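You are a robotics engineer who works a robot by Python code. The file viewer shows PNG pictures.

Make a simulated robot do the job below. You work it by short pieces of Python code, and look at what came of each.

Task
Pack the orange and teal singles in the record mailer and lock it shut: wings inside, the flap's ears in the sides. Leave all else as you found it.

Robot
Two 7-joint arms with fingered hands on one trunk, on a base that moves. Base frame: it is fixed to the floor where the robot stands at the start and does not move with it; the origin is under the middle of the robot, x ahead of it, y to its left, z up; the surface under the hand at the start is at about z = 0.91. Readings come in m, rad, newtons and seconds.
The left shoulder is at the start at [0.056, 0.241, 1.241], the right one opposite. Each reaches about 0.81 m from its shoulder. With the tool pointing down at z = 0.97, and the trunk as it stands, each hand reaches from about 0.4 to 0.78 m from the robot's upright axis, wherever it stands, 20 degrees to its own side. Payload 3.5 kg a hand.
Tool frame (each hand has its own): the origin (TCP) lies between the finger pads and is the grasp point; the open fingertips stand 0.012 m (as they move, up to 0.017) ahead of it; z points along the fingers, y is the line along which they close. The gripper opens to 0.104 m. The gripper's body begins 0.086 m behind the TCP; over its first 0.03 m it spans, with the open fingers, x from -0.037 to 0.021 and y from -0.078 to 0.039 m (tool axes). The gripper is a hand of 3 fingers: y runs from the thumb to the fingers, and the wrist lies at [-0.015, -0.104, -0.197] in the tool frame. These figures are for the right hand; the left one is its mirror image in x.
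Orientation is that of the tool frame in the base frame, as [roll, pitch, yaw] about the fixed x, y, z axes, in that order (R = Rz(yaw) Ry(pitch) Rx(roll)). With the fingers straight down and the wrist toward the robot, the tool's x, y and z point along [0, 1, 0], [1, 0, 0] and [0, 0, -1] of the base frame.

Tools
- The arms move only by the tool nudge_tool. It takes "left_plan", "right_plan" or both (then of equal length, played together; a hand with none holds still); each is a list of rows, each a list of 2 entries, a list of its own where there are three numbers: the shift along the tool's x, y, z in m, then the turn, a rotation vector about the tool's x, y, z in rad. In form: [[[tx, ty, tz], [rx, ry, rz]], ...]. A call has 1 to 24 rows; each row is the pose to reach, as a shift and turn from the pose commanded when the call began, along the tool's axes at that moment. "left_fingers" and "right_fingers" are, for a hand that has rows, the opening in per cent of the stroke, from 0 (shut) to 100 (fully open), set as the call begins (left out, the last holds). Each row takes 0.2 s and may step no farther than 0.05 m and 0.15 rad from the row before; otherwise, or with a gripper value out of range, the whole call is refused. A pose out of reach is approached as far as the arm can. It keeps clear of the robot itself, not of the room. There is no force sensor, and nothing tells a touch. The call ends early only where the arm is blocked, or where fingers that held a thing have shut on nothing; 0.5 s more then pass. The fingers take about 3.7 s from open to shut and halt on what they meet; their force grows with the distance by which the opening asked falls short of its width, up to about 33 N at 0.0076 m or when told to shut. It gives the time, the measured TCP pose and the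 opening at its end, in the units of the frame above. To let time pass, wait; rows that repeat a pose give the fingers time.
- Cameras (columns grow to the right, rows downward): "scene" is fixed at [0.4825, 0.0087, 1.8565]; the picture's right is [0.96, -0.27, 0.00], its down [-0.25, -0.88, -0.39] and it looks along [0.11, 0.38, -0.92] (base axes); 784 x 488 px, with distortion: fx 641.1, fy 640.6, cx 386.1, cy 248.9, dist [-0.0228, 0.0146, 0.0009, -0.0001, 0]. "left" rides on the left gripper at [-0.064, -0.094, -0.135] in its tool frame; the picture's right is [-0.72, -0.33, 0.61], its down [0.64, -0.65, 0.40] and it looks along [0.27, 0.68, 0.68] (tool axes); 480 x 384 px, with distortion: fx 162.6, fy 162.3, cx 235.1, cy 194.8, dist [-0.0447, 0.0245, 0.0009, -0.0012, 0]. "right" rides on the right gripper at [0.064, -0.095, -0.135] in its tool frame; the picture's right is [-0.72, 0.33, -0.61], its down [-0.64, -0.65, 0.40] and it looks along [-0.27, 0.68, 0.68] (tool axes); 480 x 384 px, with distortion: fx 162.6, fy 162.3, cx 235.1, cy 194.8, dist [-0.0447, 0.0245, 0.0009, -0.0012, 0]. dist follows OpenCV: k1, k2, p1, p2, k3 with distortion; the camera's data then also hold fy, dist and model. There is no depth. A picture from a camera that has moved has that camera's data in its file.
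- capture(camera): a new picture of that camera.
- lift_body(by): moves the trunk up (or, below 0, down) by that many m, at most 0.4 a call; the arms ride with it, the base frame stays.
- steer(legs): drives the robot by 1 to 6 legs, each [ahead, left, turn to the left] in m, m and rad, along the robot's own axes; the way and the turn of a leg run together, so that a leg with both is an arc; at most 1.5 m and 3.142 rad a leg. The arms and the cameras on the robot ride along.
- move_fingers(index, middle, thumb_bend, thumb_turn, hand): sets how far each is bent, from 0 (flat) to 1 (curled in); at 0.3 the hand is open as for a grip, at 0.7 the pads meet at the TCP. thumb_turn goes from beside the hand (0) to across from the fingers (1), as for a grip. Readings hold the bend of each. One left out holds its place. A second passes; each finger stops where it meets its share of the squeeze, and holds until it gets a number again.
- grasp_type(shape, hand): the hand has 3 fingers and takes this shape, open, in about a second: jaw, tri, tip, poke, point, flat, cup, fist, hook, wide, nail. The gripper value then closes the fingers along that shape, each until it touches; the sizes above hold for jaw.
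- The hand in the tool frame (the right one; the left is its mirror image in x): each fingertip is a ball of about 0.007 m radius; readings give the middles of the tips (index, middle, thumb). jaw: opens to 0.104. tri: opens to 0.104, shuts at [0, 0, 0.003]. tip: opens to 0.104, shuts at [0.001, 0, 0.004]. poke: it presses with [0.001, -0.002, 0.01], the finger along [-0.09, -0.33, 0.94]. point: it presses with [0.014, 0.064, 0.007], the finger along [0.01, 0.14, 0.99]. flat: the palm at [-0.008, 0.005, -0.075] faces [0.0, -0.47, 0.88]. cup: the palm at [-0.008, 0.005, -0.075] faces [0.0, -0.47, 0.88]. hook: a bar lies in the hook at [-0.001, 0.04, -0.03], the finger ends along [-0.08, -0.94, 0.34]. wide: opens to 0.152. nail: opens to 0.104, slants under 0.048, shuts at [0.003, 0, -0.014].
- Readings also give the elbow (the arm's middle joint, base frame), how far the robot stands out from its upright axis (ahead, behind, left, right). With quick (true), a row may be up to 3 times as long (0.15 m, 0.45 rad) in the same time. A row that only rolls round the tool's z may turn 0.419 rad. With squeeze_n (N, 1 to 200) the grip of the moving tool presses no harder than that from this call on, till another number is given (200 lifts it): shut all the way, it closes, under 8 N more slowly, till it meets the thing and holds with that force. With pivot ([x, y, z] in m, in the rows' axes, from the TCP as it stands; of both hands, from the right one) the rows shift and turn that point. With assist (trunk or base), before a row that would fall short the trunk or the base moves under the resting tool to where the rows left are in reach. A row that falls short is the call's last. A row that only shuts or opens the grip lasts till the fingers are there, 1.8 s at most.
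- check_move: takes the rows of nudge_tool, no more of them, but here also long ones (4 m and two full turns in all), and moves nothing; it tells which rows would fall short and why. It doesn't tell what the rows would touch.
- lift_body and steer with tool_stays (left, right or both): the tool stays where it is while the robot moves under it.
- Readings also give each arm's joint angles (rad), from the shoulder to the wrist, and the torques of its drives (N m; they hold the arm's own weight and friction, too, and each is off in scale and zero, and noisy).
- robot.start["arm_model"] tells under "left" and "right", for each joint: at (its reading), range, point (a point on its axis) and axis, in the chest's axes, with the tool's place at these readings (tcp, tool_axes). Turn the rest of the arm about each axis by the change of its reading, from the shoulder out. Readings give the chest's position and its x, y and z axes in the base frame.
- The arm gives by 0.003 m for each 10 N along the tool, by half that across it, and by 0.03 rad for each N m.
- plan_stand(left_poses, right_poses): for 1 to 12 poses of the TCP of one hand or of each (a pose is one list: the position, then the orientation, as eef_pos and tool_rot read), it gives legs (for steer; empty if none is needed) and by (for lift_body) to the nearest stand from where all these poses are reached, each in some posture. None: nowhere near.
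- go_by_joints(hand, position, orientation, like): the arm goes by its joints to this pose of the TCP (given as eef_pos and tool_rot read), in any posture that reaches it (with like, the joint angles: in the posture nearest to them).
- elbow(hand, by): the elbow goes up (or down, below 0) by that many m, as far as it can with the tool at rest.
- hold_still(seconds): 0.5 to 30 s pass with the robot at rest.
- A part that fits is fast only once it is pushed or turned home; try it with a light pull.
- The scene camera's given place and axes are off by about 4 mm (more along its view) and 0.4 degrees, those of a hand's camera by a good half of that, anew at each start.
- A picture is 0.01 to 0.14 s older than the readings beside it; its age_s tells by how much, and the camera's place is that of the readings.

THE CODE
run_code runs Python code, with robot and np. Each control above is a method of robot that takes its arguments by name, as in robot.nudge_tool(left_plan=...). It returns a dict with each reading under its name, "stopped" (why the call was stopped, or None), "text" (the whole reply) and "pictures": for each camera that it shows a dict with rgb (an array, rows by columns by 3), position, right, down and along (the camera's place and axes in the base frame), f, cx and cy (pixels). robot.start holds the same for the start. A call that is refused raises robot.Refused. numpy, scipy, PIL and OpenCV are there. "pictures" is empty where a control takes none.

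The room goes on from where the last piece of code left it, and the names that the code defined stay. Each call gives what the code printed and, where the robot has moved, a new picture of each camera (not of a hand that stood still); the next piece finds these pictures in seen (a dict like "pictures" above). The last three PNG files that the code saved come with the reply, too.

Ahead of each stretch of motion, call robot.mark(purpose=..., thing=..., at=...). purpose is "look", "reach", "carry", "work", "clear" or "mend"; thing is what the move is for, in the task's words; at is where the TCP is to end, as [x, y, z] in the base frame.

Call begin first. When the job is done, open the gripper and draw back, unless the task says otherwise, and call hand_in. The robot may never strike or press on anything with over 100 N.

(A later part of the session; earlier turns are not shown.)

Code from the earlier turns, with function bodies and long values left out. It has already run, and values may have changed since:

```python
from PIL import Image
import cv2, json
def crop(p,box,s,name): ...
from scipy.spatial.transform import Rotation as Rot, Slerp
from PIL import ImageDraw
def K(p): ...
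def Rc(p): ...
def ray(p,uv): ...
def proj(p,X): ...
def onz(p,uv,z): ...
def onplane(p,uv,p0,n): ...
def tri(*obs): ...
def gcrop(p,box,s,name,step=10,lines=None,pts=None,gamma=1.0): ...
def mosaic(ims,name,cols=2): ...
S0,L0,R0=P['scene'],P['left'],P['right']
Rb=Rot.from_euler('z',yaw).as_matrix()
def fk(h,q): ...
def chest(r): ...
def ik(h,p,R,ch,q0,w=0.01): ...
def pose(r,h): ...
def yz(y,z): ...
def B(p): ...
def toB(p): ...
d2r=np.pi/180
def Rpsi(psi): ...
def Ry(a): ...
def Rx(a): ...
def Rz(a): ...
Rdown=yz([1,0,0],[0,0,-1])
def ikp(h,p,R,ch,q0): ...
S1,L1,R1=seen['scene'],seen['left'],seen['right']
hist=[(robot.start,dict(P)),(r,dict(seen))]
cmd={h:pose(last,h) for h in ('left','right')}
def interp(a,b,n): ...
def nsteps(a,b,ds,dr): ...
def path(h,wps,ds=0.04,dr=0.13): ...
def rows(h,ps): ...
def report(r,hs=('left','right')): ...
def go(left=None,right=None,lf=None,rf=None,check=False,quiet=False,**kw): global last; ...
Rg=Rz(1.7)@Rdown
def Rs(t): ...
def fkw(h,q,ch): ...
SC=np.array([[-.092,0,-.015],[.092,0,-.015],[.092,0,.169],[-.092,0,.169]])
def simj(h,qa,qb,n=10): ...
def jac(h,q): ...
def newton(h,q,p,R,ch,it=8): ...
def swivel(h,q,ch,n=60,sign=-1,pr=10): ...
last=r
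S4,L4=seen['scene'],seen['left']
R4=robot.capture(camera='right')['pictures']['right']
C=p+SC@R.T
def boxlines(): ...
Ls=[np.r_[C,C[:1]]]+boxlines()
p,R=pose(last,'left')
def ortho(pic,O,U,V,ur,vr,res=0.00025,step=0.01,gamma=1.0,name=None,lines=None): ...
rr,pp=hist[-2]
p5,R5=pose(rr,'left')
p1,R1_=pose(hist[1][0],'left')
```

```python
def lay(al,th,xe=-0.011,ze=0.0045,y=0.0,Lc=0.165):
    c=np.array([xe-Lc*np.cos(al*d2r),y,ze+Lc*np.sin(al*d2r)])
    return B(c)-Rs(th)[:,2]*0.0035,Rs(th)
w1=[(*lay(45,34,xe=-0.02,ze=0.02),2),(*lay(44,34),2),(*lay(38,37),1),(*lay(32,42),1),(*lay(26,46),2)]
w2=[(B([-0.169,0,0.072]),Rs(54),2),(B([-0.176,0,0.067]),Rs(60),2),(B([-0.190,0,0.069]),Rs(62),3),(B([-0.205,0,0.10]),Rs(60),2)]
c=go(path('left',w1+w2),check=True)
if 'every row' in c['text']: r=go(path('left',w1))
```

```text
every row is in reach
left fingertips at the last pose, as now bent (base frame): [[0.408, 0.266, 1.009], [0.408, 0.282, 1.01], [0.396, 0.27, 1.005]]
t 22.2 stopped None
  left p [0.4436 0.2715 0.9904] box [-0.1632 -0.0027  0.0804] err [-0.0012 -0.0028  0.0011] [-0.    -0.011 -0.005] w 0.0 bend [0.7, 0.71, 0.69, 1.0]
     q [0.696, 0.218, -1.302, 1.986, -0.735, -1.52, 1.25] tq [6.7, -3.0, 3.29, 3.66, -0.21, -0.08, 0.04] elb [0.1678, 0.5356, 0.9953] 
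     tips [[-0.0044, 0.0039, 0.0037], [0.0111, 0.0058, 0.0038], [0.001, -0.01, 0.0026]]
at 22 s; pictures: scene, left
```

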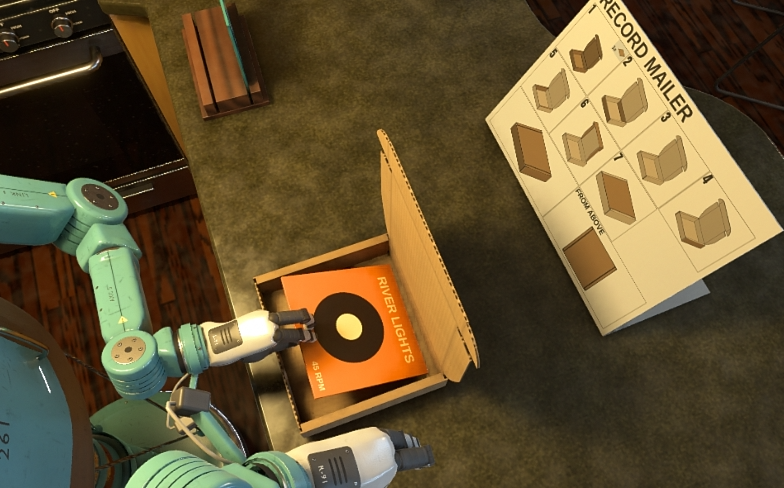

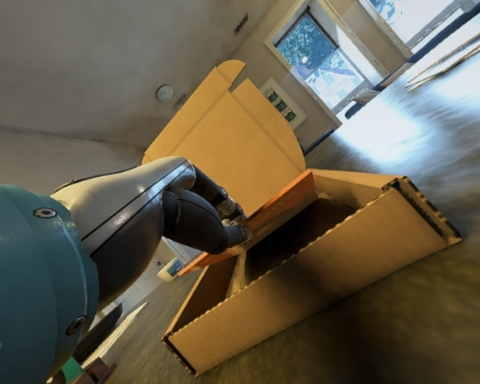

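```python
S5,L5=seen['scene'],seen['left']; r5=last
gcrop(L5,(370,155,480,265),10,'a.png',gamma=0.7)
ex,ey,ez=Rb.T
mosaic([ortho(L5,B([-0.2145,0,0]),-ey,-ez,(-.135,-.085),(-.07,.01),0.0001,0.005,gamma=.6),ortho(L5,B([-0.2145,0,0]),-ey,-ez,(.085,.135),(-.07,.01),0.0001,0.005,gamma=.6)],'b.png')
gcrop(S5,(230,220,470,450),5,'c.png',lines=boxlines())
for uv in [(391,264),(427.3,373.5)]: print(toB(onz(S5,uv,0.917)))
```

```text
[-0.0067  0.0841  0.007 ]
[-0.0171 -0.0974  0.007 ]
at 22 s; pictures: a.png, b.png, c.png
```

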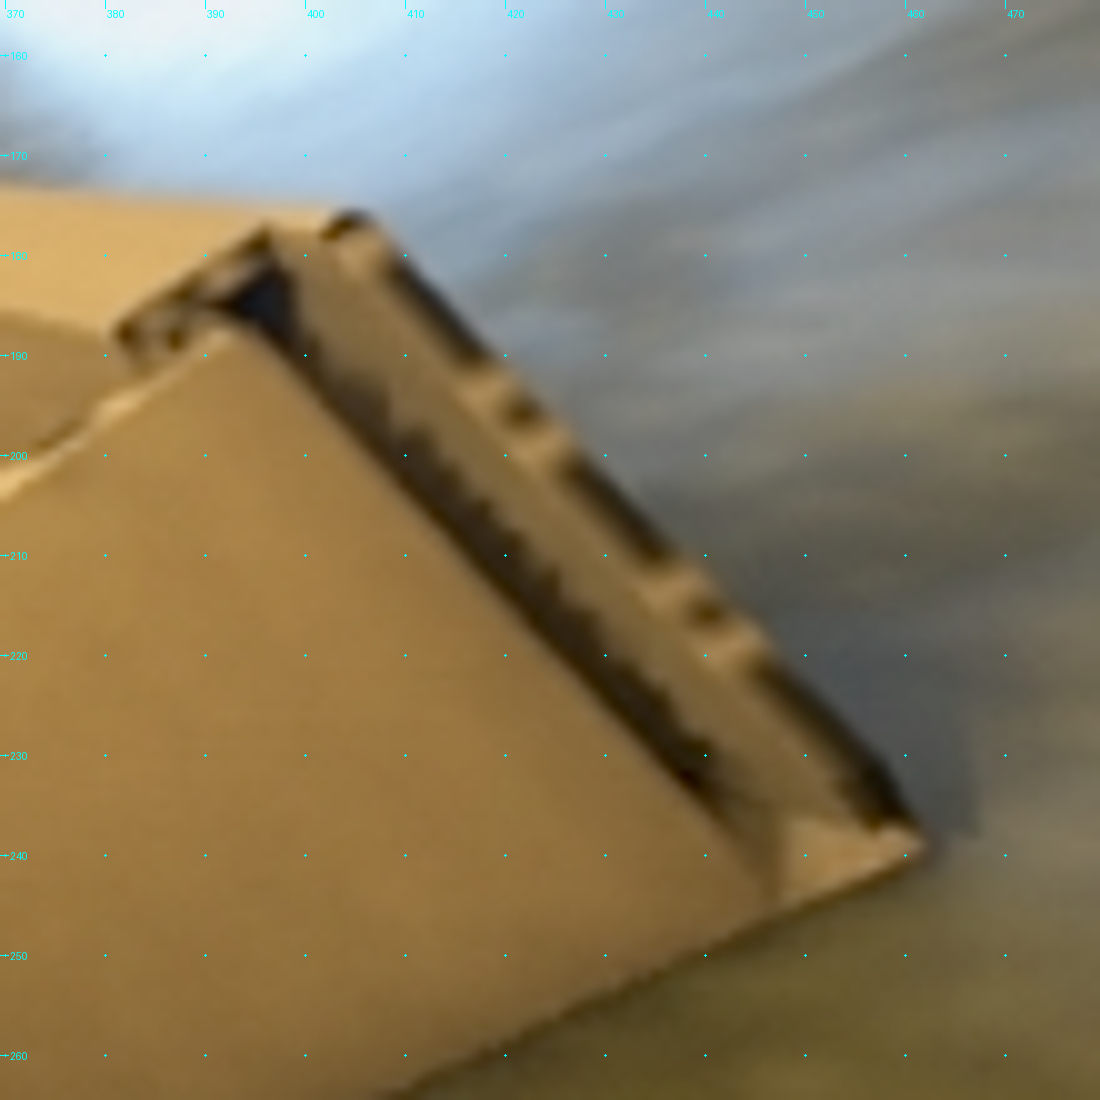

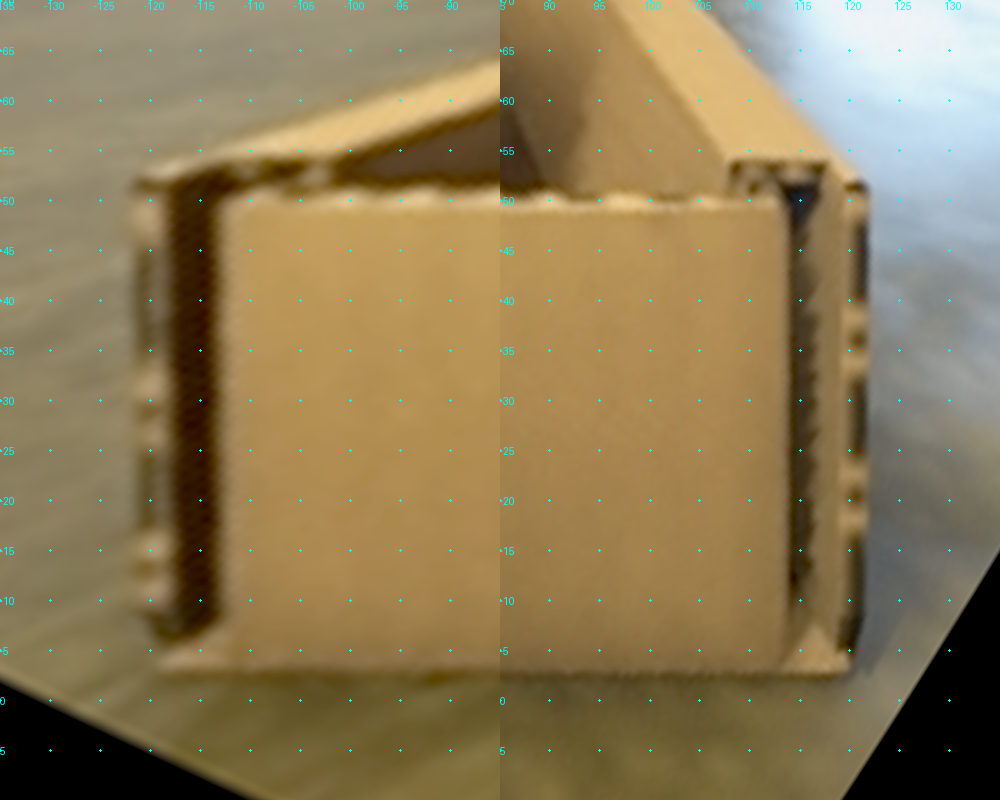

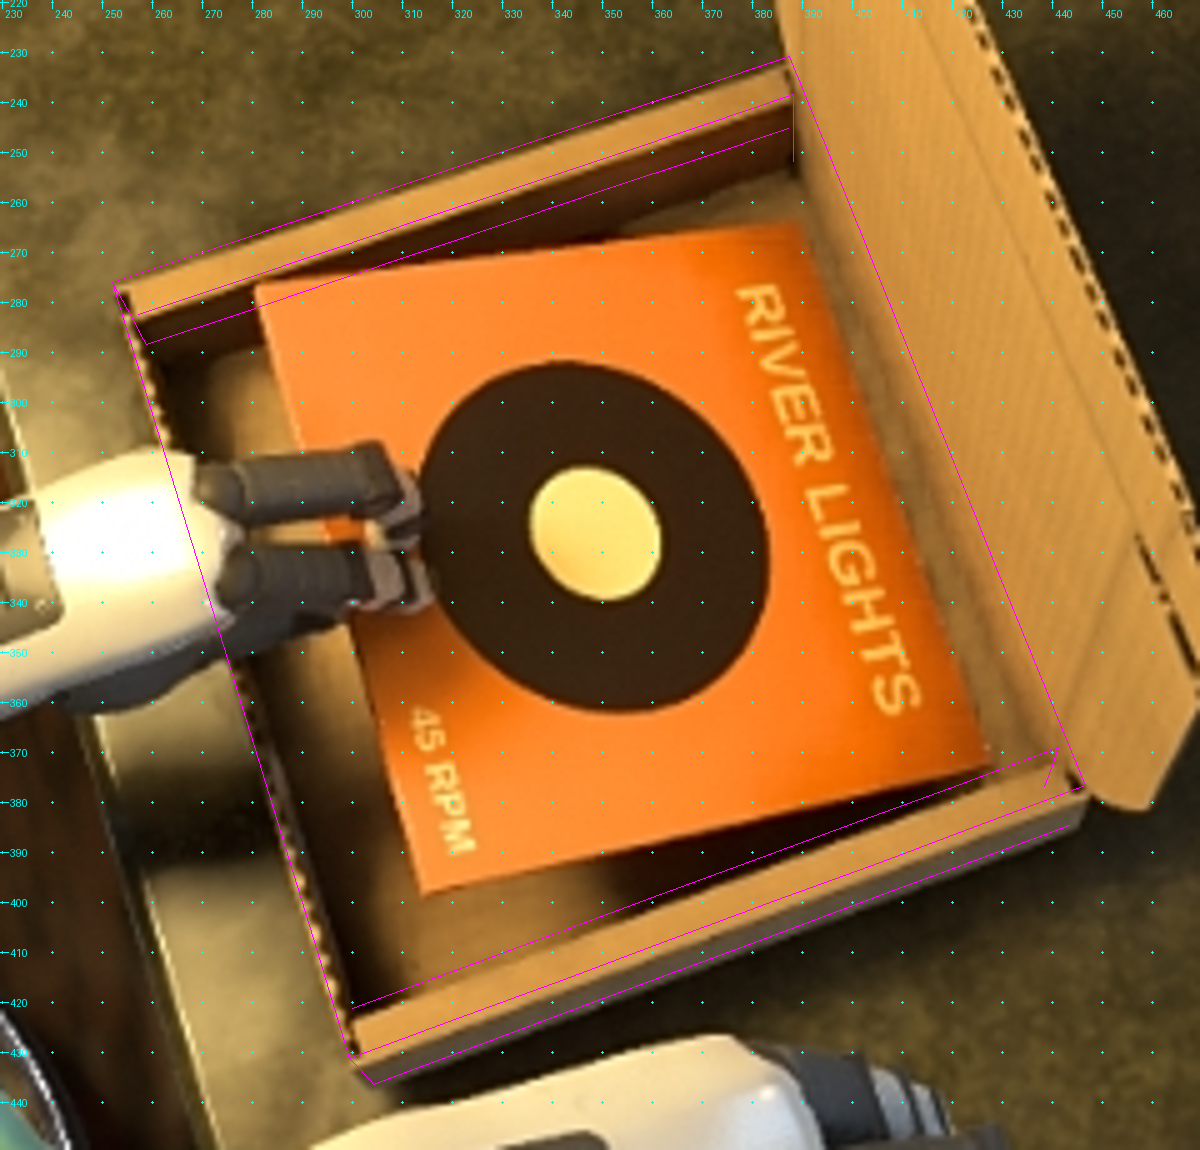

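```python
robot.mark(purpose='clear',thing='orange single',at=B([-0.205,0,0.10]).tolist())
w2=[(B([-0.165,0,0.075]),Rs(49),2),(B([-0.169,0,0.069]),Rs(55),2),(B([-0.176,0,0.064]),Rs(60),2),(B([-0.190,0,0.066]),Rs(62),3),(B([-0.197,0,0.073]),Rs(62),1),(B([-0.205,0,0.10]),Rs(60),1)]
r=go(path('left',w2),lf=12)
```

```text
t 24.9 stopped None
  left p [0.4001 0.27   1.0108] box [-0.2067 -0.0009  0.1008] err [-0.0016 -0.0011  0.0008] [-0.002  0.002 -0.002] w 0.0117 bend [0.65, 0.65, 0.65, 1.0]
     q [0.721, 0.143, -1.206, 2.168, -0.468, -1.796, 1.051] tq [7.99, -2.94, 4.27, 2.99, -0.76, 0.35, 0.02] elb [0.1776, 0.5146, 0.998] 
     tips [[-0.0056, 0.0128, 0.0033], [0.0109, 0.013, 0.0044], [-0.0003, -0.0143, 0.0033]]
at 25 s; pictures: scene, left
```

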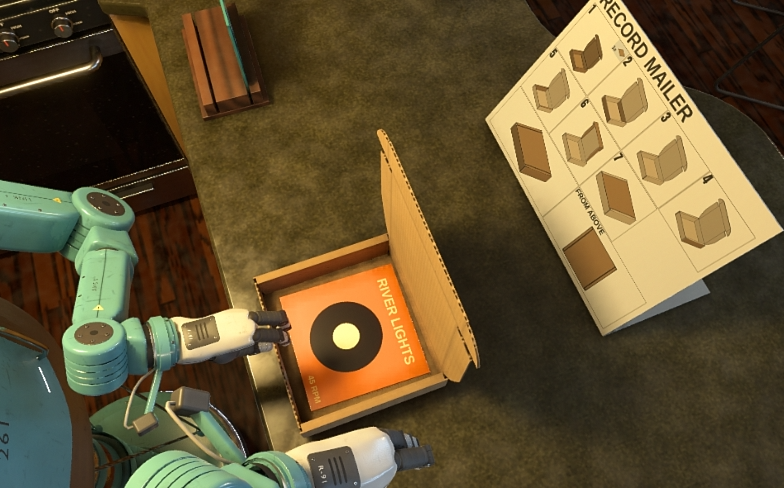

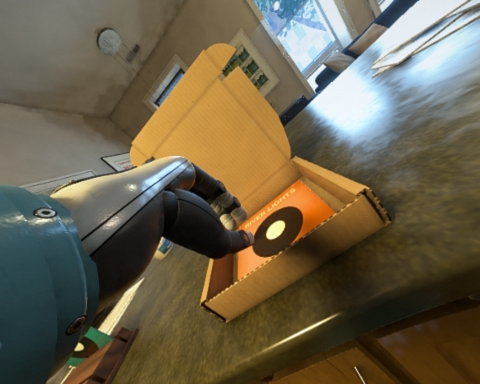

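```python
S6,L6=seen['scene'],seen['left']; r6=last
out=[([0.42,0.36,1.06],Rs(63),3),([0.44,0.52,1.11],Rs(73),4),([0.44,0.68,1.14],Rz(2.5)@Ry(-5)@Rdown,4),([0.4395,0.80,1.145],Rg,3),([0.4395,0.827,1.13],Rg,2)]
back=[([0.4395,0.827,1.093],Rg,1),([0.4395,0.827,1.155],Rg,1),([0.44,0.62,1.16],Rs(88),1),([0.44,0.51,1.15],Rs(63),1),([0.435,0.43,1.14],Rs(48),1),(B([-0.172,0.05,0.205]),Rs(38),1),(B([-0.165,0,0.18]),Rs(34),1)]
c=go(path('left',out+back),check=True)
if 'every row' in c['text']:
    robot.mark(purpose='reach',thing='teal single',at=[0.4395,0.828,1.093])
    r=go(path('left',out),lf=30)
```

```text
every row is in reach
left fingertips at the last pose, as now bent (base frame): [[0.452, 0.268, 1.099], [0.451, 0.285, 1.099], [0.435, 0.273, 1.077]]
t 28.5 stopped None
  left p [0.4393 0.8293 1.129 ] box [-0.125   0.5538  0.219 ] err [-0.0002  0.0023 -0.001 ] [-0.003  0.002 -0.001] w 0.0289 bend [0.58, 0.58, 0.59, 1.0]
     q [1.052, 1.012, -0.124, 1.281, 1.031, -1.625, -0.22] tq [9.83, 6.79, 4.5, 3.28, 0.08, 0.54, 0.05] elb [0.1231, 0.7507, 1.1672] 
     tips [[-0.0062, 0.0224, 0.0037], [0.0114, 0.0217, 0.0038], [0.0007, -0.0228, 0.0029]]
at 29 s; pictures: scene, left
```

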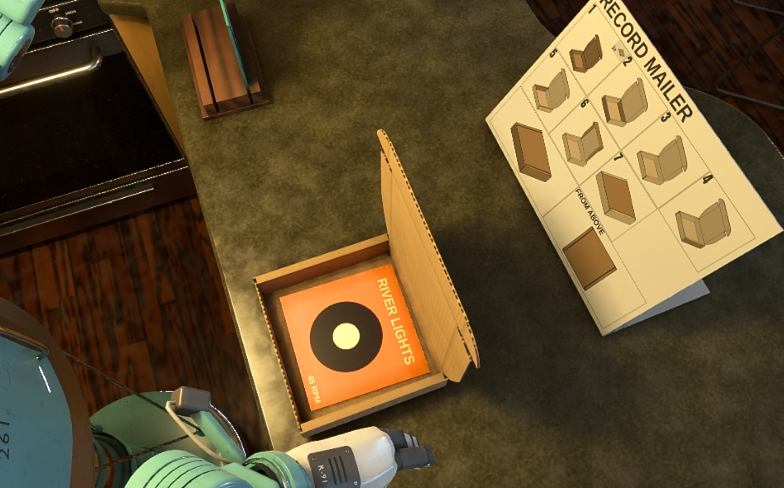

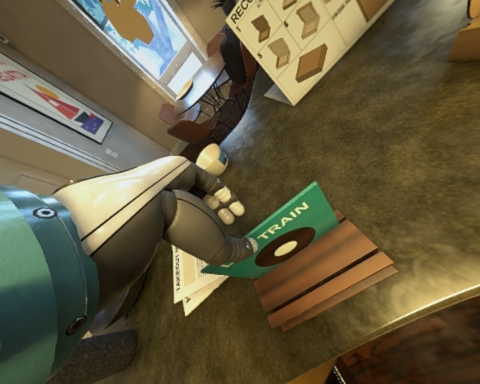

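```python
L7=seen['left']
a,b=onz(L7,(316,181.5),1.1075),onz(L7,(200,272),1.1075); print(a,b,(a+b)/2)
gx,gy=0.4385,0.828
r=go(path('left',[([gx,gy,1.093],Rg,3)]),lf=20,quiet=True)
r=go([cmd['left']],lf=0,squeeze_n=25,quiet=True)
robot.mark(purpose='carry',thing='teal single',at=B([-0.165,0,0.08]).tolist())
r=go(path('left',[([gx,gy,1.105],Rg,1),([gx,gy,1.158],Rg,3)]))
```

```text
[0.4426 0.7392 1.1075] [0.4366 0.9208 1.1075] [0.4396 0.83   1.1075]
t 32.4 stopped None
  left p [0.438  0.8264 1.1588] box [-0.1266  0.551   0.2488] err [-0.0005 -0.0016  0.0008] [-0.001  0.002 -0.001] w 0.0 bend [0.7, 0.7, 0.7, 1.0]
     q [1.162, 1.005, -0.161, 1.257, 1.014, -1.688, -0.218] tq [10.3, 4.84, 4.33, 3.29, 0.1, 0.51, 0.09] elb [0.1334, 0.7496, 1.1809] 
     tips [[-0.0054, 0.0067, 0.0041], [0.0118, 0.0077, 0.0041], [0.0002, -0.0062, 0.0028]]
at 32 s; pictures: scene, left
```

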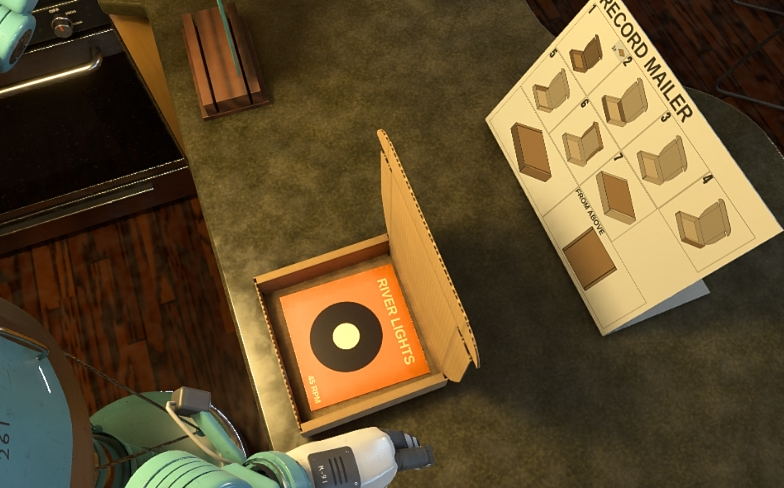

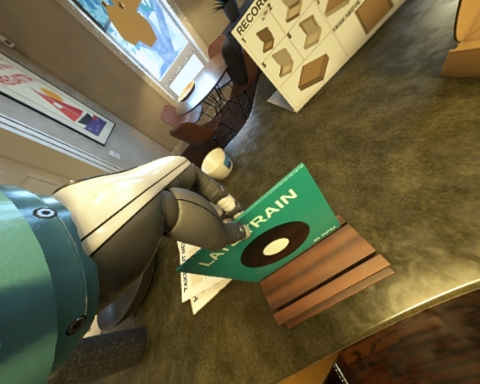

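```python
w=[([0.44,0.63,1.165],Rs(88),5),([0.44,0.52,1.155],Rs(65),4),([0.435,0.43,1.14],Rs(48),3),(B([-0.17,0.05,0.205]),Rs(38),3),(B([-0.158,0,0.178]),Rs(34),2)]
r=go(path('left',w))
```

```text
t 36.3 stopped None
  left p [0.448  0.2734 1.0867] box [-0.1586 -0.0012  0.1767] err [-0.0006 -0.0012 -0.0013] [-0.004 -0.003 -0.003] w 0.0 bend [0.7, 0.7, 0.7, 1.0]
     q [0.855, 0.211, -1.333, 2.103, -0.791, -1.616, 1.187] tq [8.96, -3.13, 4.51, 3.29, -1.12, 0.39, 0.1] elb [0.2027, 0.5406, 1.0267] 
     tips [[-0.0054, 0.0067, 0.0041], [0.0118, 0.0077, 0.0041], [0.0002, -0.0062, 0.0028]]
at 36 s; pictures: scene, left
```

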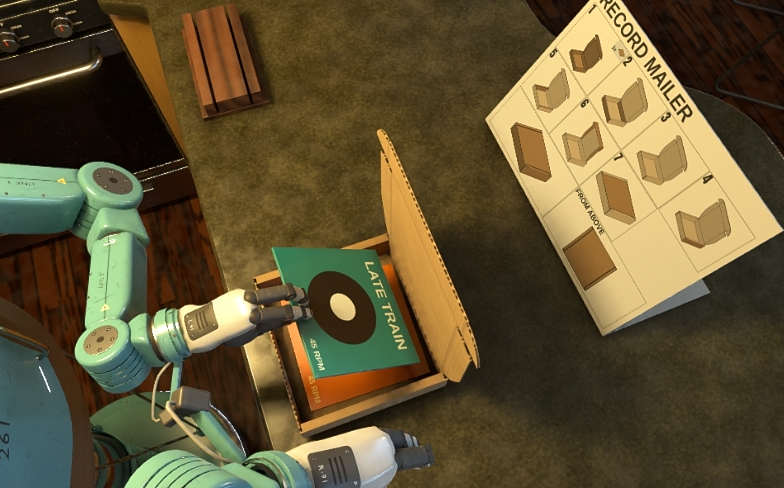

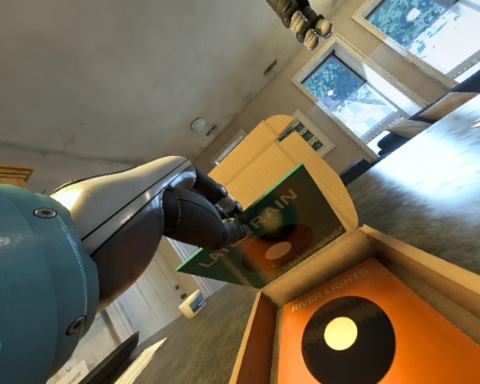

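```python
S8,L8=seen['scene'],seen['left']; R8=robot.capture(camera='right')['pictures']['right']
p,R=pose(last,'left'); C=p+(SC@Rx(11).T)@R.T
Ls=[np.r_[C,C[:1]]]+boxlines()
gcrop(S8,(230,220,470,450),4.5,'a.png',lines=Ls)
gcrop(L8,(160,100,480,384),3.6,'b.png',lines=Ls)
print(toB(C))
for uv in [(391,264),(429.7,373),(279.5,297),(312,410.5)]: print('orange',toB(onz(S6,uv,0.917)))
```

```text
[[-0.1696 -0.0931  0.1877]
 [-0.169   0.0909  0.1869]
 [-0.0386  0.09    0.0571]
 [-0.0392 -0.094   0.0578]]
orange [-0.0067  0.0841  0.007 ]
orange [-0.0135 -0.0979  0.007 ]
orange [-0.1877  0.092   0.007 ]
orange [-0.1927 -0.09    0.007 ]
at 36 s; pictures: a.png, b.png
```

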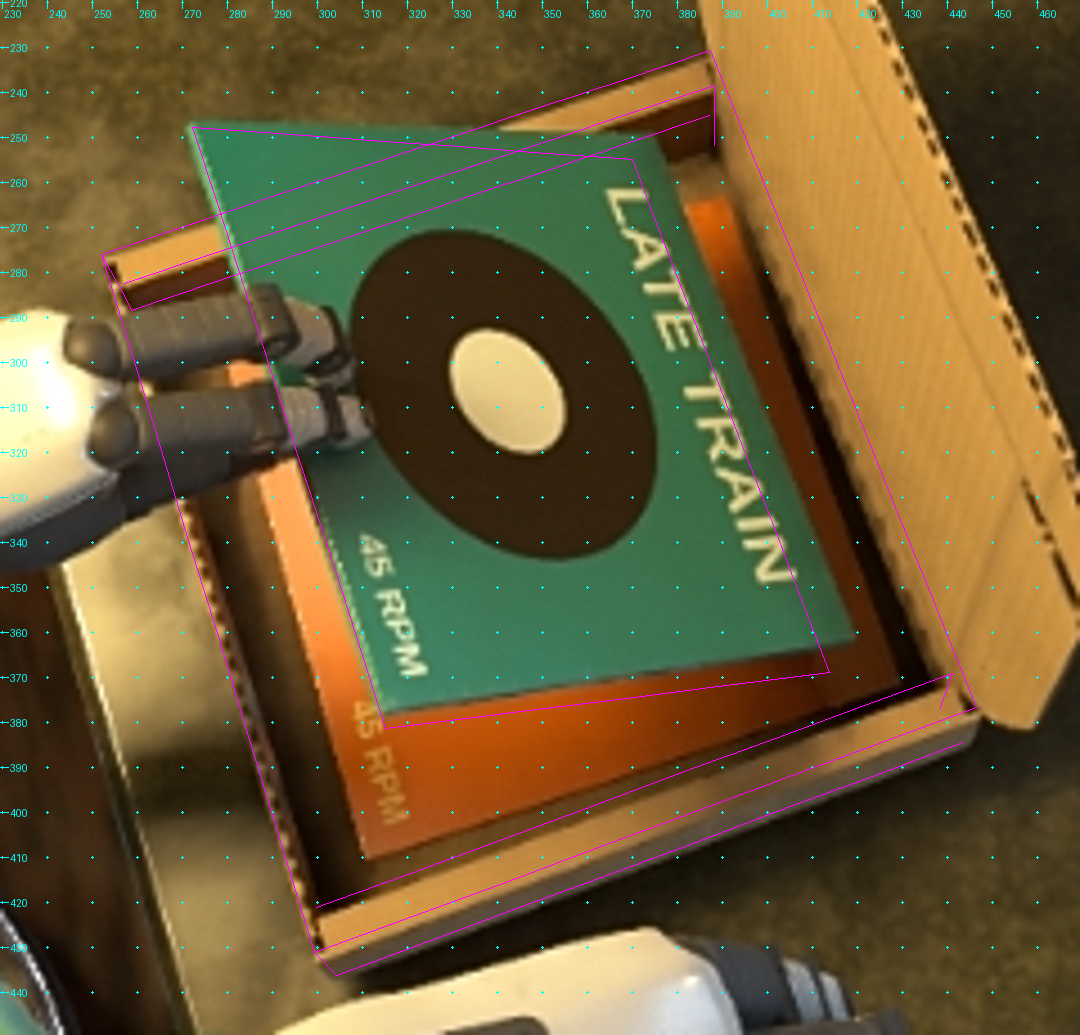

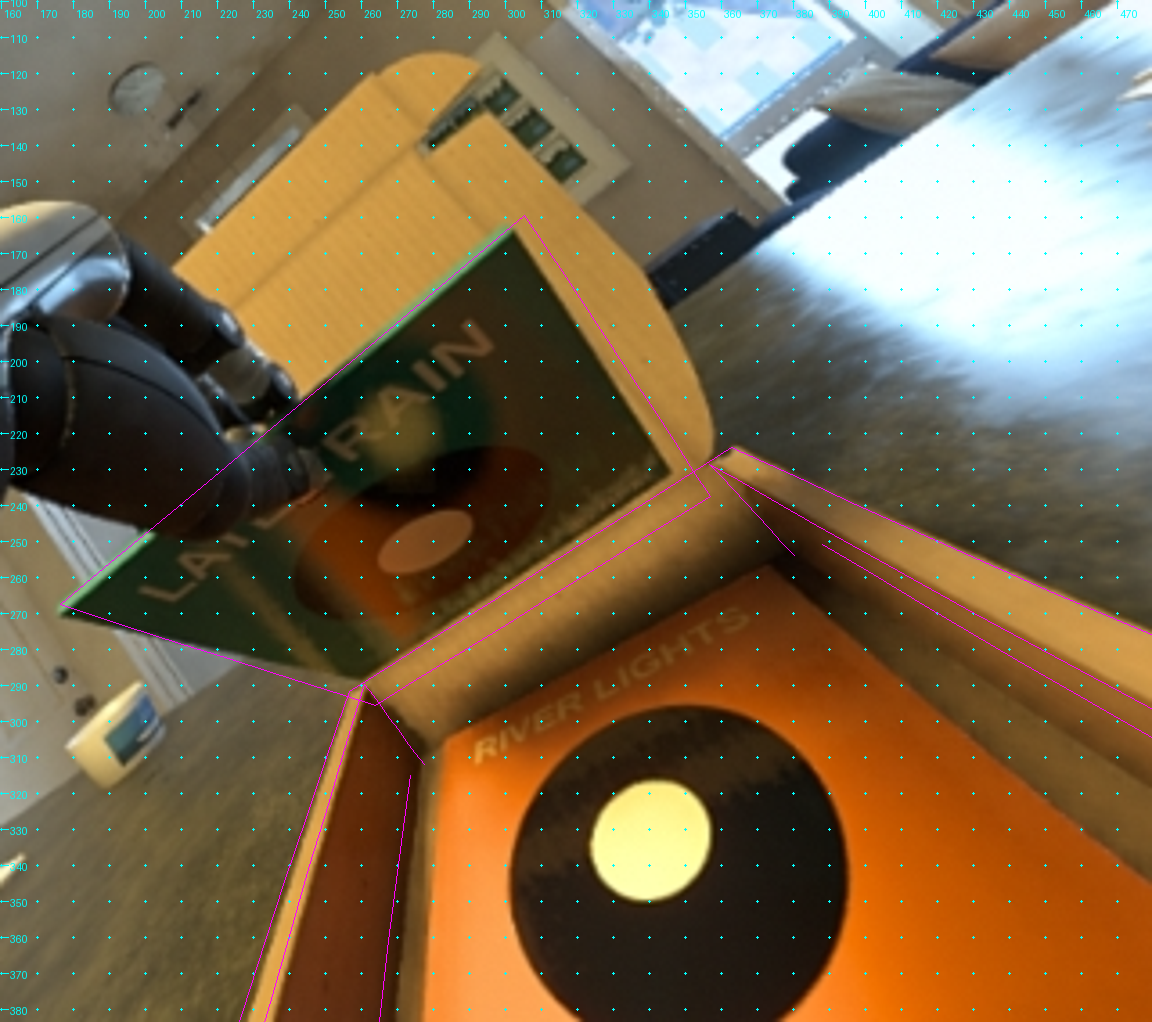

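```python
k=dict(xe=-0.014,ze=0.0085,y=-0.001)
w1=[(*lay(40,34,xe=-0.02,ze=0.024,y=-0.001),2),(*lay(39,34,**k),2),(*lay(32,40,**k),2),(*lay(25,46,**k),2)]
r=go(path('left',w1),quiet=True)
S9=robot.capture(camera='scene')['pictures']['scene']; gcrop(S9,(230,220,470,450),3,'a.png',lines=boxlines())
if not r['stopped']:
    robot.mark(purpose='clear',thing='teal single',at=B([-0.207,0,0.10]).tolist())
    w2=[(B([-0.168,0,0.076]),Rs(49),2),(B([-0.172,0,0.069]),Rs(55),2),(B([-0.179,0,0.065]),Rs(60),2),(B([-0.193,0,0.067]),Rs(62),3),(B([-0.200,0,0.074]),Rs(62),1),(B([-0.207,0,0.10]),Rs(60),1)]
    r=go(path('left',w2),lf=12)
```

```text
t 41.1 stopped None
  left p [0.3992 0.2702 1.0087] box [-0.2076 -0.0007  0.0987] err [-0.0005 -0.0007 -0.0013] [-0.     0.004 -0.002] w 0.0129 bend [0.65, 0.66, 0.65, 1.0]
     q [0.752, 0.154, -1.241, 2.169, -0.45, -1.819, 1.087] tq [8.81, -3.71, 3.87, 3.89, -0.94, 0.32, 0.01] elb [0.1852, 0.5179, 1.0028] 
     tips [[-0.0063, 0.0125, 0.0044], [0.0109, 0.0131, 0.0046], [0.0004, -0.0145, 0.0033]]
at 41 s; pictures: scene, left, a.png
```

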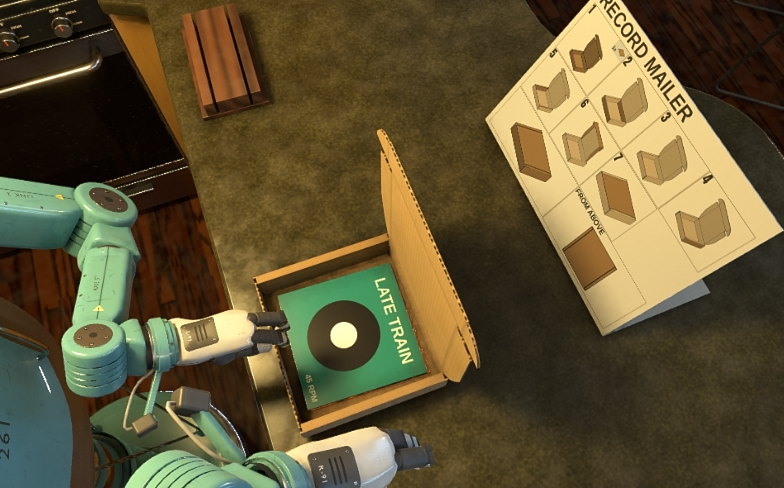

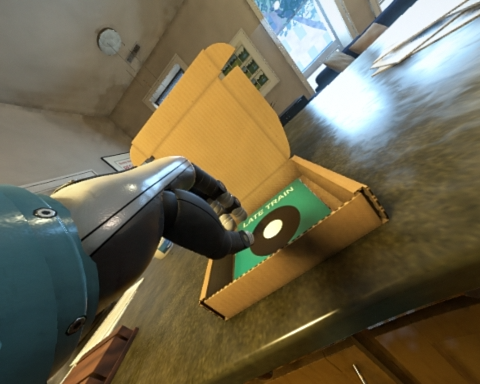

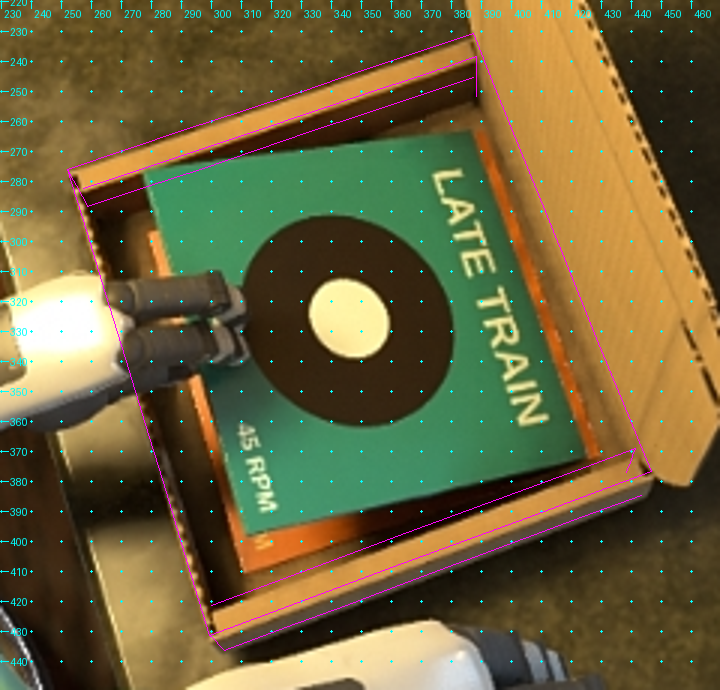

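```python
S10,L10=seen['scene'],seen['left']; r10=last
O=B([-0.003,0,0])
mosaic([ortho(pic,O,-ey,-ez,(.07,.17),(-.335,-.04),0.00025,0.01) for pic in (L6,L4,R0)],'a.png',3)
mosaic([ortho(pic,O,-ey,-ez,(-.17,-.07),(-.335,-.04),0.00025,0.01) for pic in (L0,L6,R0)],'b.png',3)
mosaic([gcrop(L6,(345,170,405,240),9,None,gamma=.7),gcrop(L6,(185,270,245,340),9,None,gamma=.7),gcrop(L5,(150,315,210,384),9,None,gamma=.7),gcrop(L6,(270,130,330,200),9,None,gamma=.7)],'c.png')
```

```text
at 41 s; pictures: a.png, b.png, c.png
```

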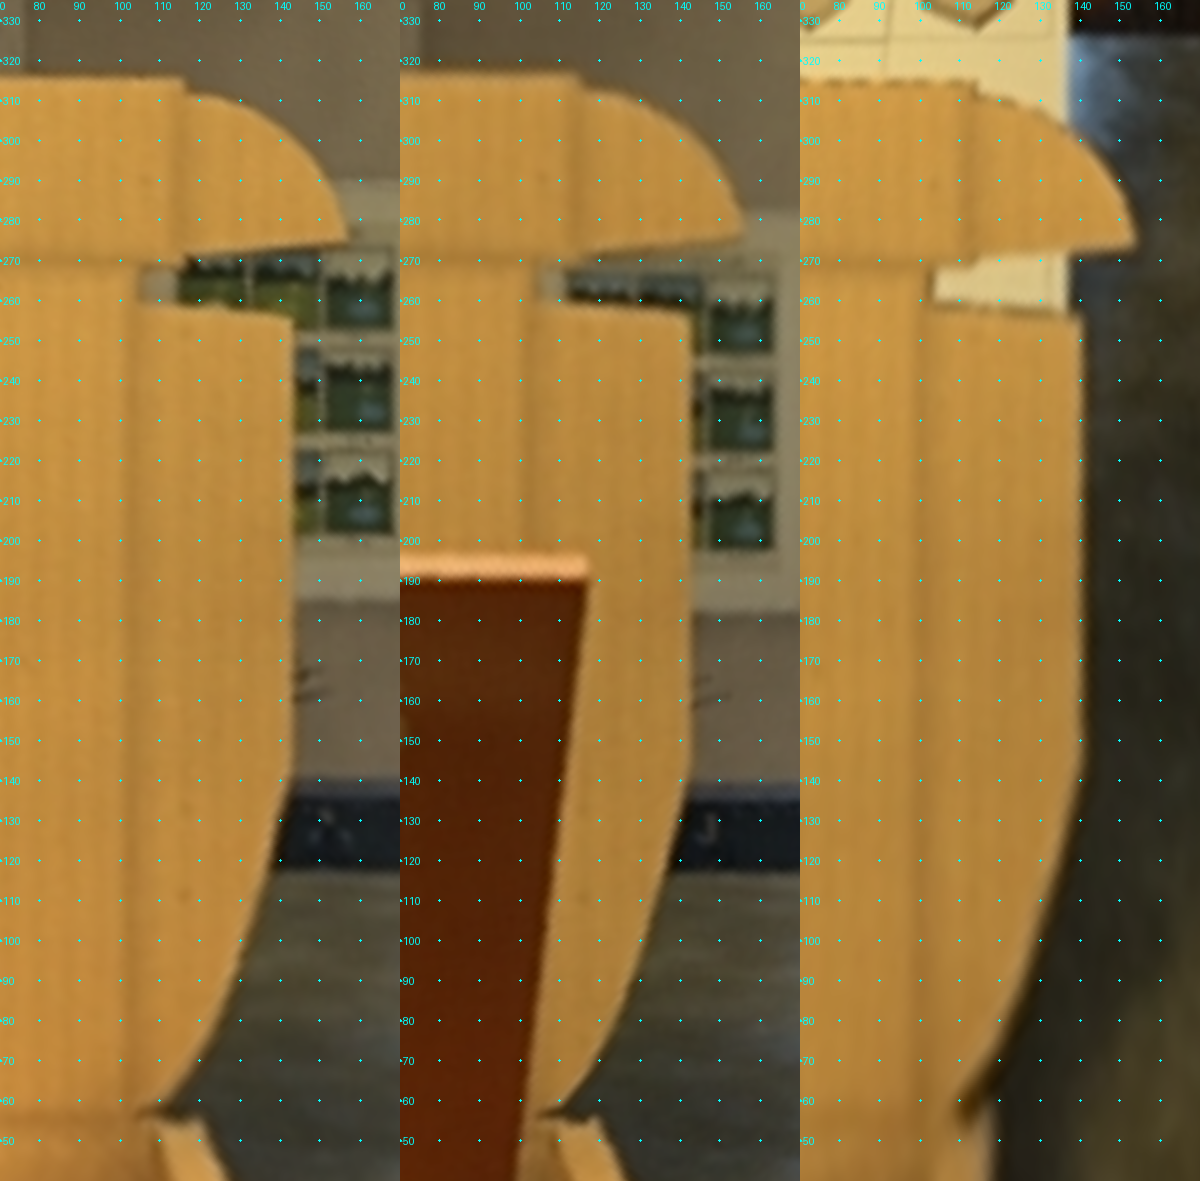

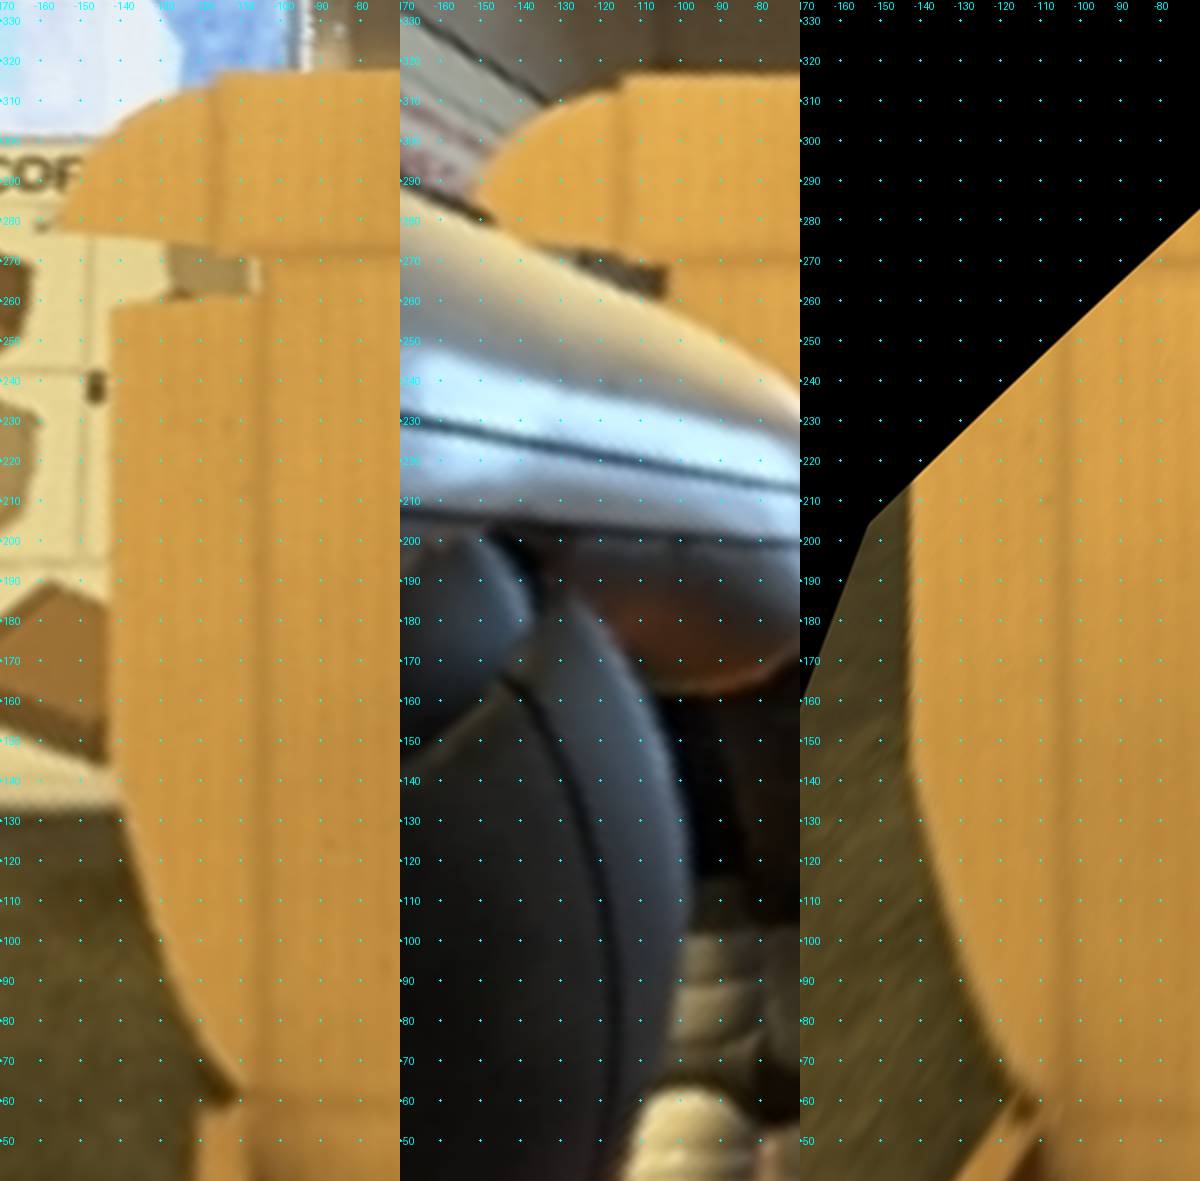

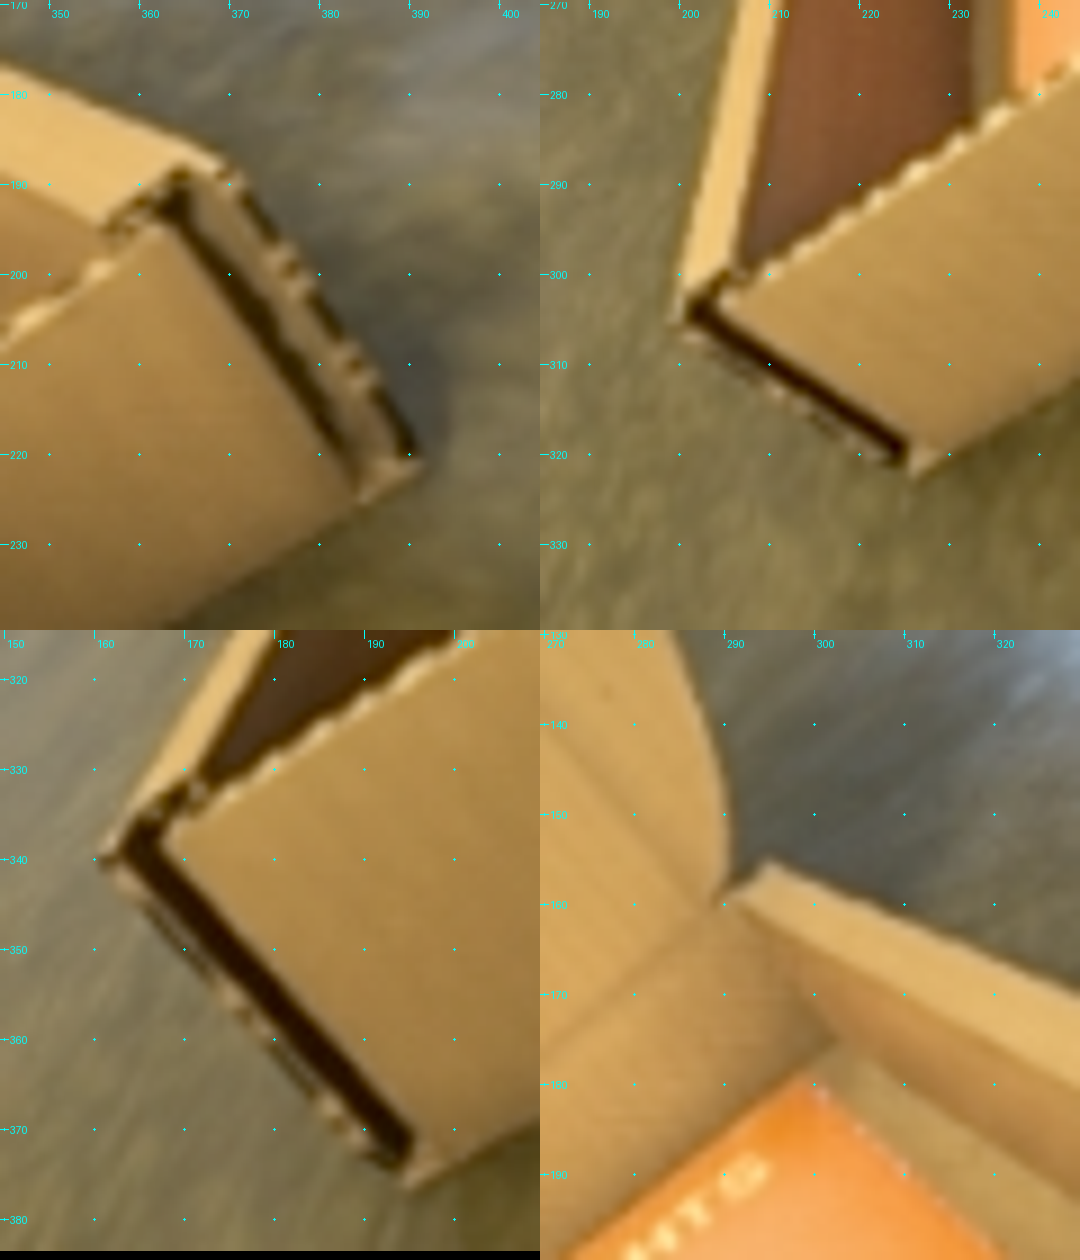

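```python
from matplotlib.path import Path as MPath
```

```text
Traceback (most recent call last):
  File "code35", line 2, in <module>
    from matplotlib.path import Path as MPath
ModuleNotFoundError: No module named 'matplotlib'
at 41 s; pictures: none, as the robot has not moved
```

```python
HX,HZ=-0.0015,0.056; LL=0.2145; WY=0.103; EY=0.115
def panels(gam,phi,beta=0,eps=0,st=0.003):
    # left half point clouds in box frame; gam lid angle from closed
    g=gam*d2r; s_=np.array([-np.cos(g),0,np.sin(g)]); n_=np.array([-np.sin(g),0,-np.cos(g)]); Y=np.array([0,1.,0]); H=np.array([HX,0,HZ])
    out={}
    out['lid']=np.array([H+s*s_+y*Y for s in np.arange(0,LL,st) for y in np.arange(0,WY+1e-4,st)])
    w=np.cos(phi*d2r)*Y+np.sin(phi*d2r)*n_
    out['wing']=np.array([H+s*s_+WY*Y+d*w for s in np.arange(0,0.203,st) for d in np.arange(0,0.0391,st) if d<=np.interp(s,[0,.014,.034,.064,.087],[.004,.016,.026,.035,.0391])])
    b=beta*d2r; u_=np.cos(b)*s_+np.sin(b)*n_; v_=-np.sin(b)*s_+np.cos(b)*n_; F=H+LL*s_
    out['flap']=np.array([F+u*u_+y*Y for u in np.linspace(0,.047,17) for y in np.linspace(0,EY,40)])
    e=np.cos(eps*d2r)*Y+np.sin(eps*d2r)*v_
    out['ear']=np.array([F+u*u_+EY*Y+d*e for u in np.arange(.003,.043,st) for d in np.arange(0,.0421,st) if u*u+d*d<=.0425**2])
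    out['wall']=np.array([[x,y,.055] for x in np.arange(-.2155,0,st) for y in (.107,.114,.121)]+[[x,.121,z] for x in np.arange(-.2155,0,st) for z in np.arange(0,.055,st)]+[[-.2155,y,z] for y in np.arange(0,.121,st) for z in np.arange(0,.052,st)])
    return out
def handcaps(bi,bm,bt):
    caps=[]
    def L(a,b,bend): t=(bend-.3)/.4; return np.array(a)+(np.array(b)-np.array(a))*t
    for nm,x0,x1,bd in (('index',-.012,-.006,bi),('middle',.013,.011,bm)):
        M=np.array([x0,.03,-.069]); Pp=L([x0,.062,-.04],[x0,.04,-.026],bd); D=L([(x0+x1)/2,.065,-.016],[(x0+x1)/2,.025,-.005],bd); T=L([x1,.059,.0035],[x1,.007,.004],bd)
        caps+=[(nm+'P',M,Pp,.0095),(nm+'M',Pp,D,.008),(nm+'D',D,T,.007)]
    C=np.array([-.008,-.028,-.078]); M=L([-.006,-.045,-.045],[-.006,-.026,-.045],bt); I=L([-.002,-.056,-.015],[-.002,-.015,-.012],bt); T=L([0,-.06,.002],[0,-.008,.003],bt)
    caps+=[('thC',C,M,.015),('thP',M,I,.009),('thD',I,T,.0075)]
    for x in (-.008,.013): caps.append(('palm',np.array([x,-.04,-.113]),np.array([x,.02,-.075]),.017))
    caps+=[('ring',np.array([.015,-.058,-.137]),np.array([.015,-.07,-.153]),.033),('wrist',np.array([.015,-.09,-.18]),np.array([.015,-.104,-.197]),.045),('cam',np.array([-.066,-.098,-.14]),np.array([-.066,-.1,-.142]),.022)]
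    return caps
def clear(pb,Rb_,bends,pan,top=4):
    res=[]
    for nm,a,b,rad in handcaps(*bends):
        a=pb+Rb_@a; b=pb+Rb_@b; d=b-a
        for k,Q in pan.items():
            t=np.clip((Q-a)@d/(d@d),0,1); res.append((round(float(np.linalg.norm(Q-a-t[:,None]*d,axis=1).min()-rad-(0 if k=='wall' else .0015))*1000,1),nm,k))
        res.append((round((min(a[1],b[1])-rad)*1000,1),nm,'mid'))
        res.append((round(float(min(np.hypot(max(0,-.261-c[0]),max(0,c[2]-.001)) for c in np.linspace(a,b,5))-rad)*1000,1),nm,'table'))
    return [(float(a),b,c) for a,b,c in sorted(res)[:top]]
MIR=np.diag([1.,-1,1]); MX=np.diag([-1.,1,1])
def LW(pb,R): return B(pb),Rb@R
def RW(pb,R): return B(MIR@pb),Rb@MIR@R@MX
def Rh(psi,pitch=0,roll=0):
    # left hand: psi yaw, pitch>0 fingers point down, about tool y
    return Rpsi(psi)@Rot.from_euler('y',pitch*d2r).as_matrix()@Rot.from_euler('z',roll*d2r).as_matrix()
print(Rh(0,20))
def wingpt(gam,phi,s,d,off):
    g=gam*d2r; s_=np.array([-np.cos(g),0,np.sin(g)]); n_=np.array([-np.sin(g),0,-np.cos(g)]); Y=np.array([0,1.,0]); f=phi*d2r
    return np.array([HX,0,HZ])+s*s_+WY*Y+d*(np.cos(f)*Y+np.sin(f)*n_)+off*(np.sin(f)*Y-np.cos(f)*n_)
SP,DP,PT=0.16,0.025,18
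def pinchpose(phi,psi):
    R=Rh(psi,PT); return wingpt(90,phi,SP,DP,0)-R@np.array([0.001,-.0005,.0035]),R
def pushpose(gam,phi,psi,pt=PT,d=DP,s=SP):
    R=Rh(psi,pt); return wingpt(gam,phi,s,d,.0083)-R@np.array([0.0025,.007,.004]),R
for phi,psi in [(0,5),(25,35),(50,58),(72,62)]:
    print(phi,psi,clear(*pinchpose(phi,psi),(.7,.7,.7),panels(90,phi),7)[3:])
for gam,phi,psi,pt in [(90,85,55,18),(90,100,45,18),(70,100,35,18),(50,100,25,18),(30,100,15,15),(20,98,10,12),(15,96,10,10)]:
    print(gam,phi,psi,clear(*pushpose(gam,phi,psi,pt),(.7,.7,.35),panels(gam,phi),6))
```

```text
[[ 0.      1.      0.    ]
 [ 0.342   0.     -0.9397]
 [-0.9397  0.     -0.342 ]]
0 5 [(5.2, 'thP', 'wing'), (14.9, 'middleM', 'wing'), (15.5, 'indexM', 'wing'), (16.8, 'indexD', 'lid')]
25 35 [(6.2, 'thP', 'wing'), (13.7, 'middleM', 'wing'), (14.8, 'indexM', 'wing'), (16.8, 'thD', 'lid')]
50 58 [(5.8, 'thP', 'wing'), (14.2, 'middleM', 'wing'), (15.1, 'indexM', 'wing'), (16.7, 'thD', 'lid')]
72 62 [(1.6, 'thP', 'wing'), (14.4, 'indexD', 'lid'), (16.5, 'indexM', 'wing'), (17.6, 'middleM', 'wing')]
90 85 55 [(-1.4, 'indexD', 'wing'), (1.2, 'middleD', 'wing'), (15.7, 'indexD', 'lid'), (16.9, 'indexM', 'wing'), (20.2, 'middleM', 'wing'), (20.9, 'middleD', 'lid')]
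90 100 45 [(-2.3, 'indexD', 'wing'), (2.0, 'middleD', 'wing'), (13.3, 'indexM', 'wing'), (15.1, 'indexD', 'lid'), (17.5, 'indexM', 'lid'), (18.6, 'middleM', 'wing')]
70 100 35 [(-3.0, 'indexD', 'wing'), (2.7, 'middleD', 'wing'), (10.3, 'indexM', 'wing'), (10.9, 'indexD', 'lid'), (12.3, 'indexM', 'lid'), (17.3, 'middleM', 'wing')]
50 100 25 [(-3.4, 'indexD', 'wing'), (3.3, 'middleD', 'wing'), (7.4, 'indexM', 'wing'), (7.8, 'indexD', 'lid'), (8.6, 'indexM', 'lid'), (14.9, 'palm', 'ear')]
30 100 15 [(-3.4, 'indexD', 'wing'), (3.2, 'middleD', 'wing'), (5.5, 'indexM', 'wing'), (6.7, 'indexD', 'lid'), (6.8, 'indexM', 'lid'), (9.2, 'thD', 'wing')]
20 98 10 [(-3.0, 'indexD', 'wing'), (2.7, 'middleD', 'wing'), (5.7, 'indexM', 'wing'), (6.1, 'thC', 'ear'), (7.6, 'indexD', 'lid'), (7.7, 'indexM', 'lid')]
15 96 10 [(-2.4, 'indexD', 'wing'), (1.8, 'middleM', 'wall'), (2.1, 'middleD', 'wing'), (2.4, 'middleD', 'wall'), (3.8, 'thC', 'ear'), (6.9, 'indexM', 'wing')]
at 41 s; pictures: none, as the robot has not moved
```

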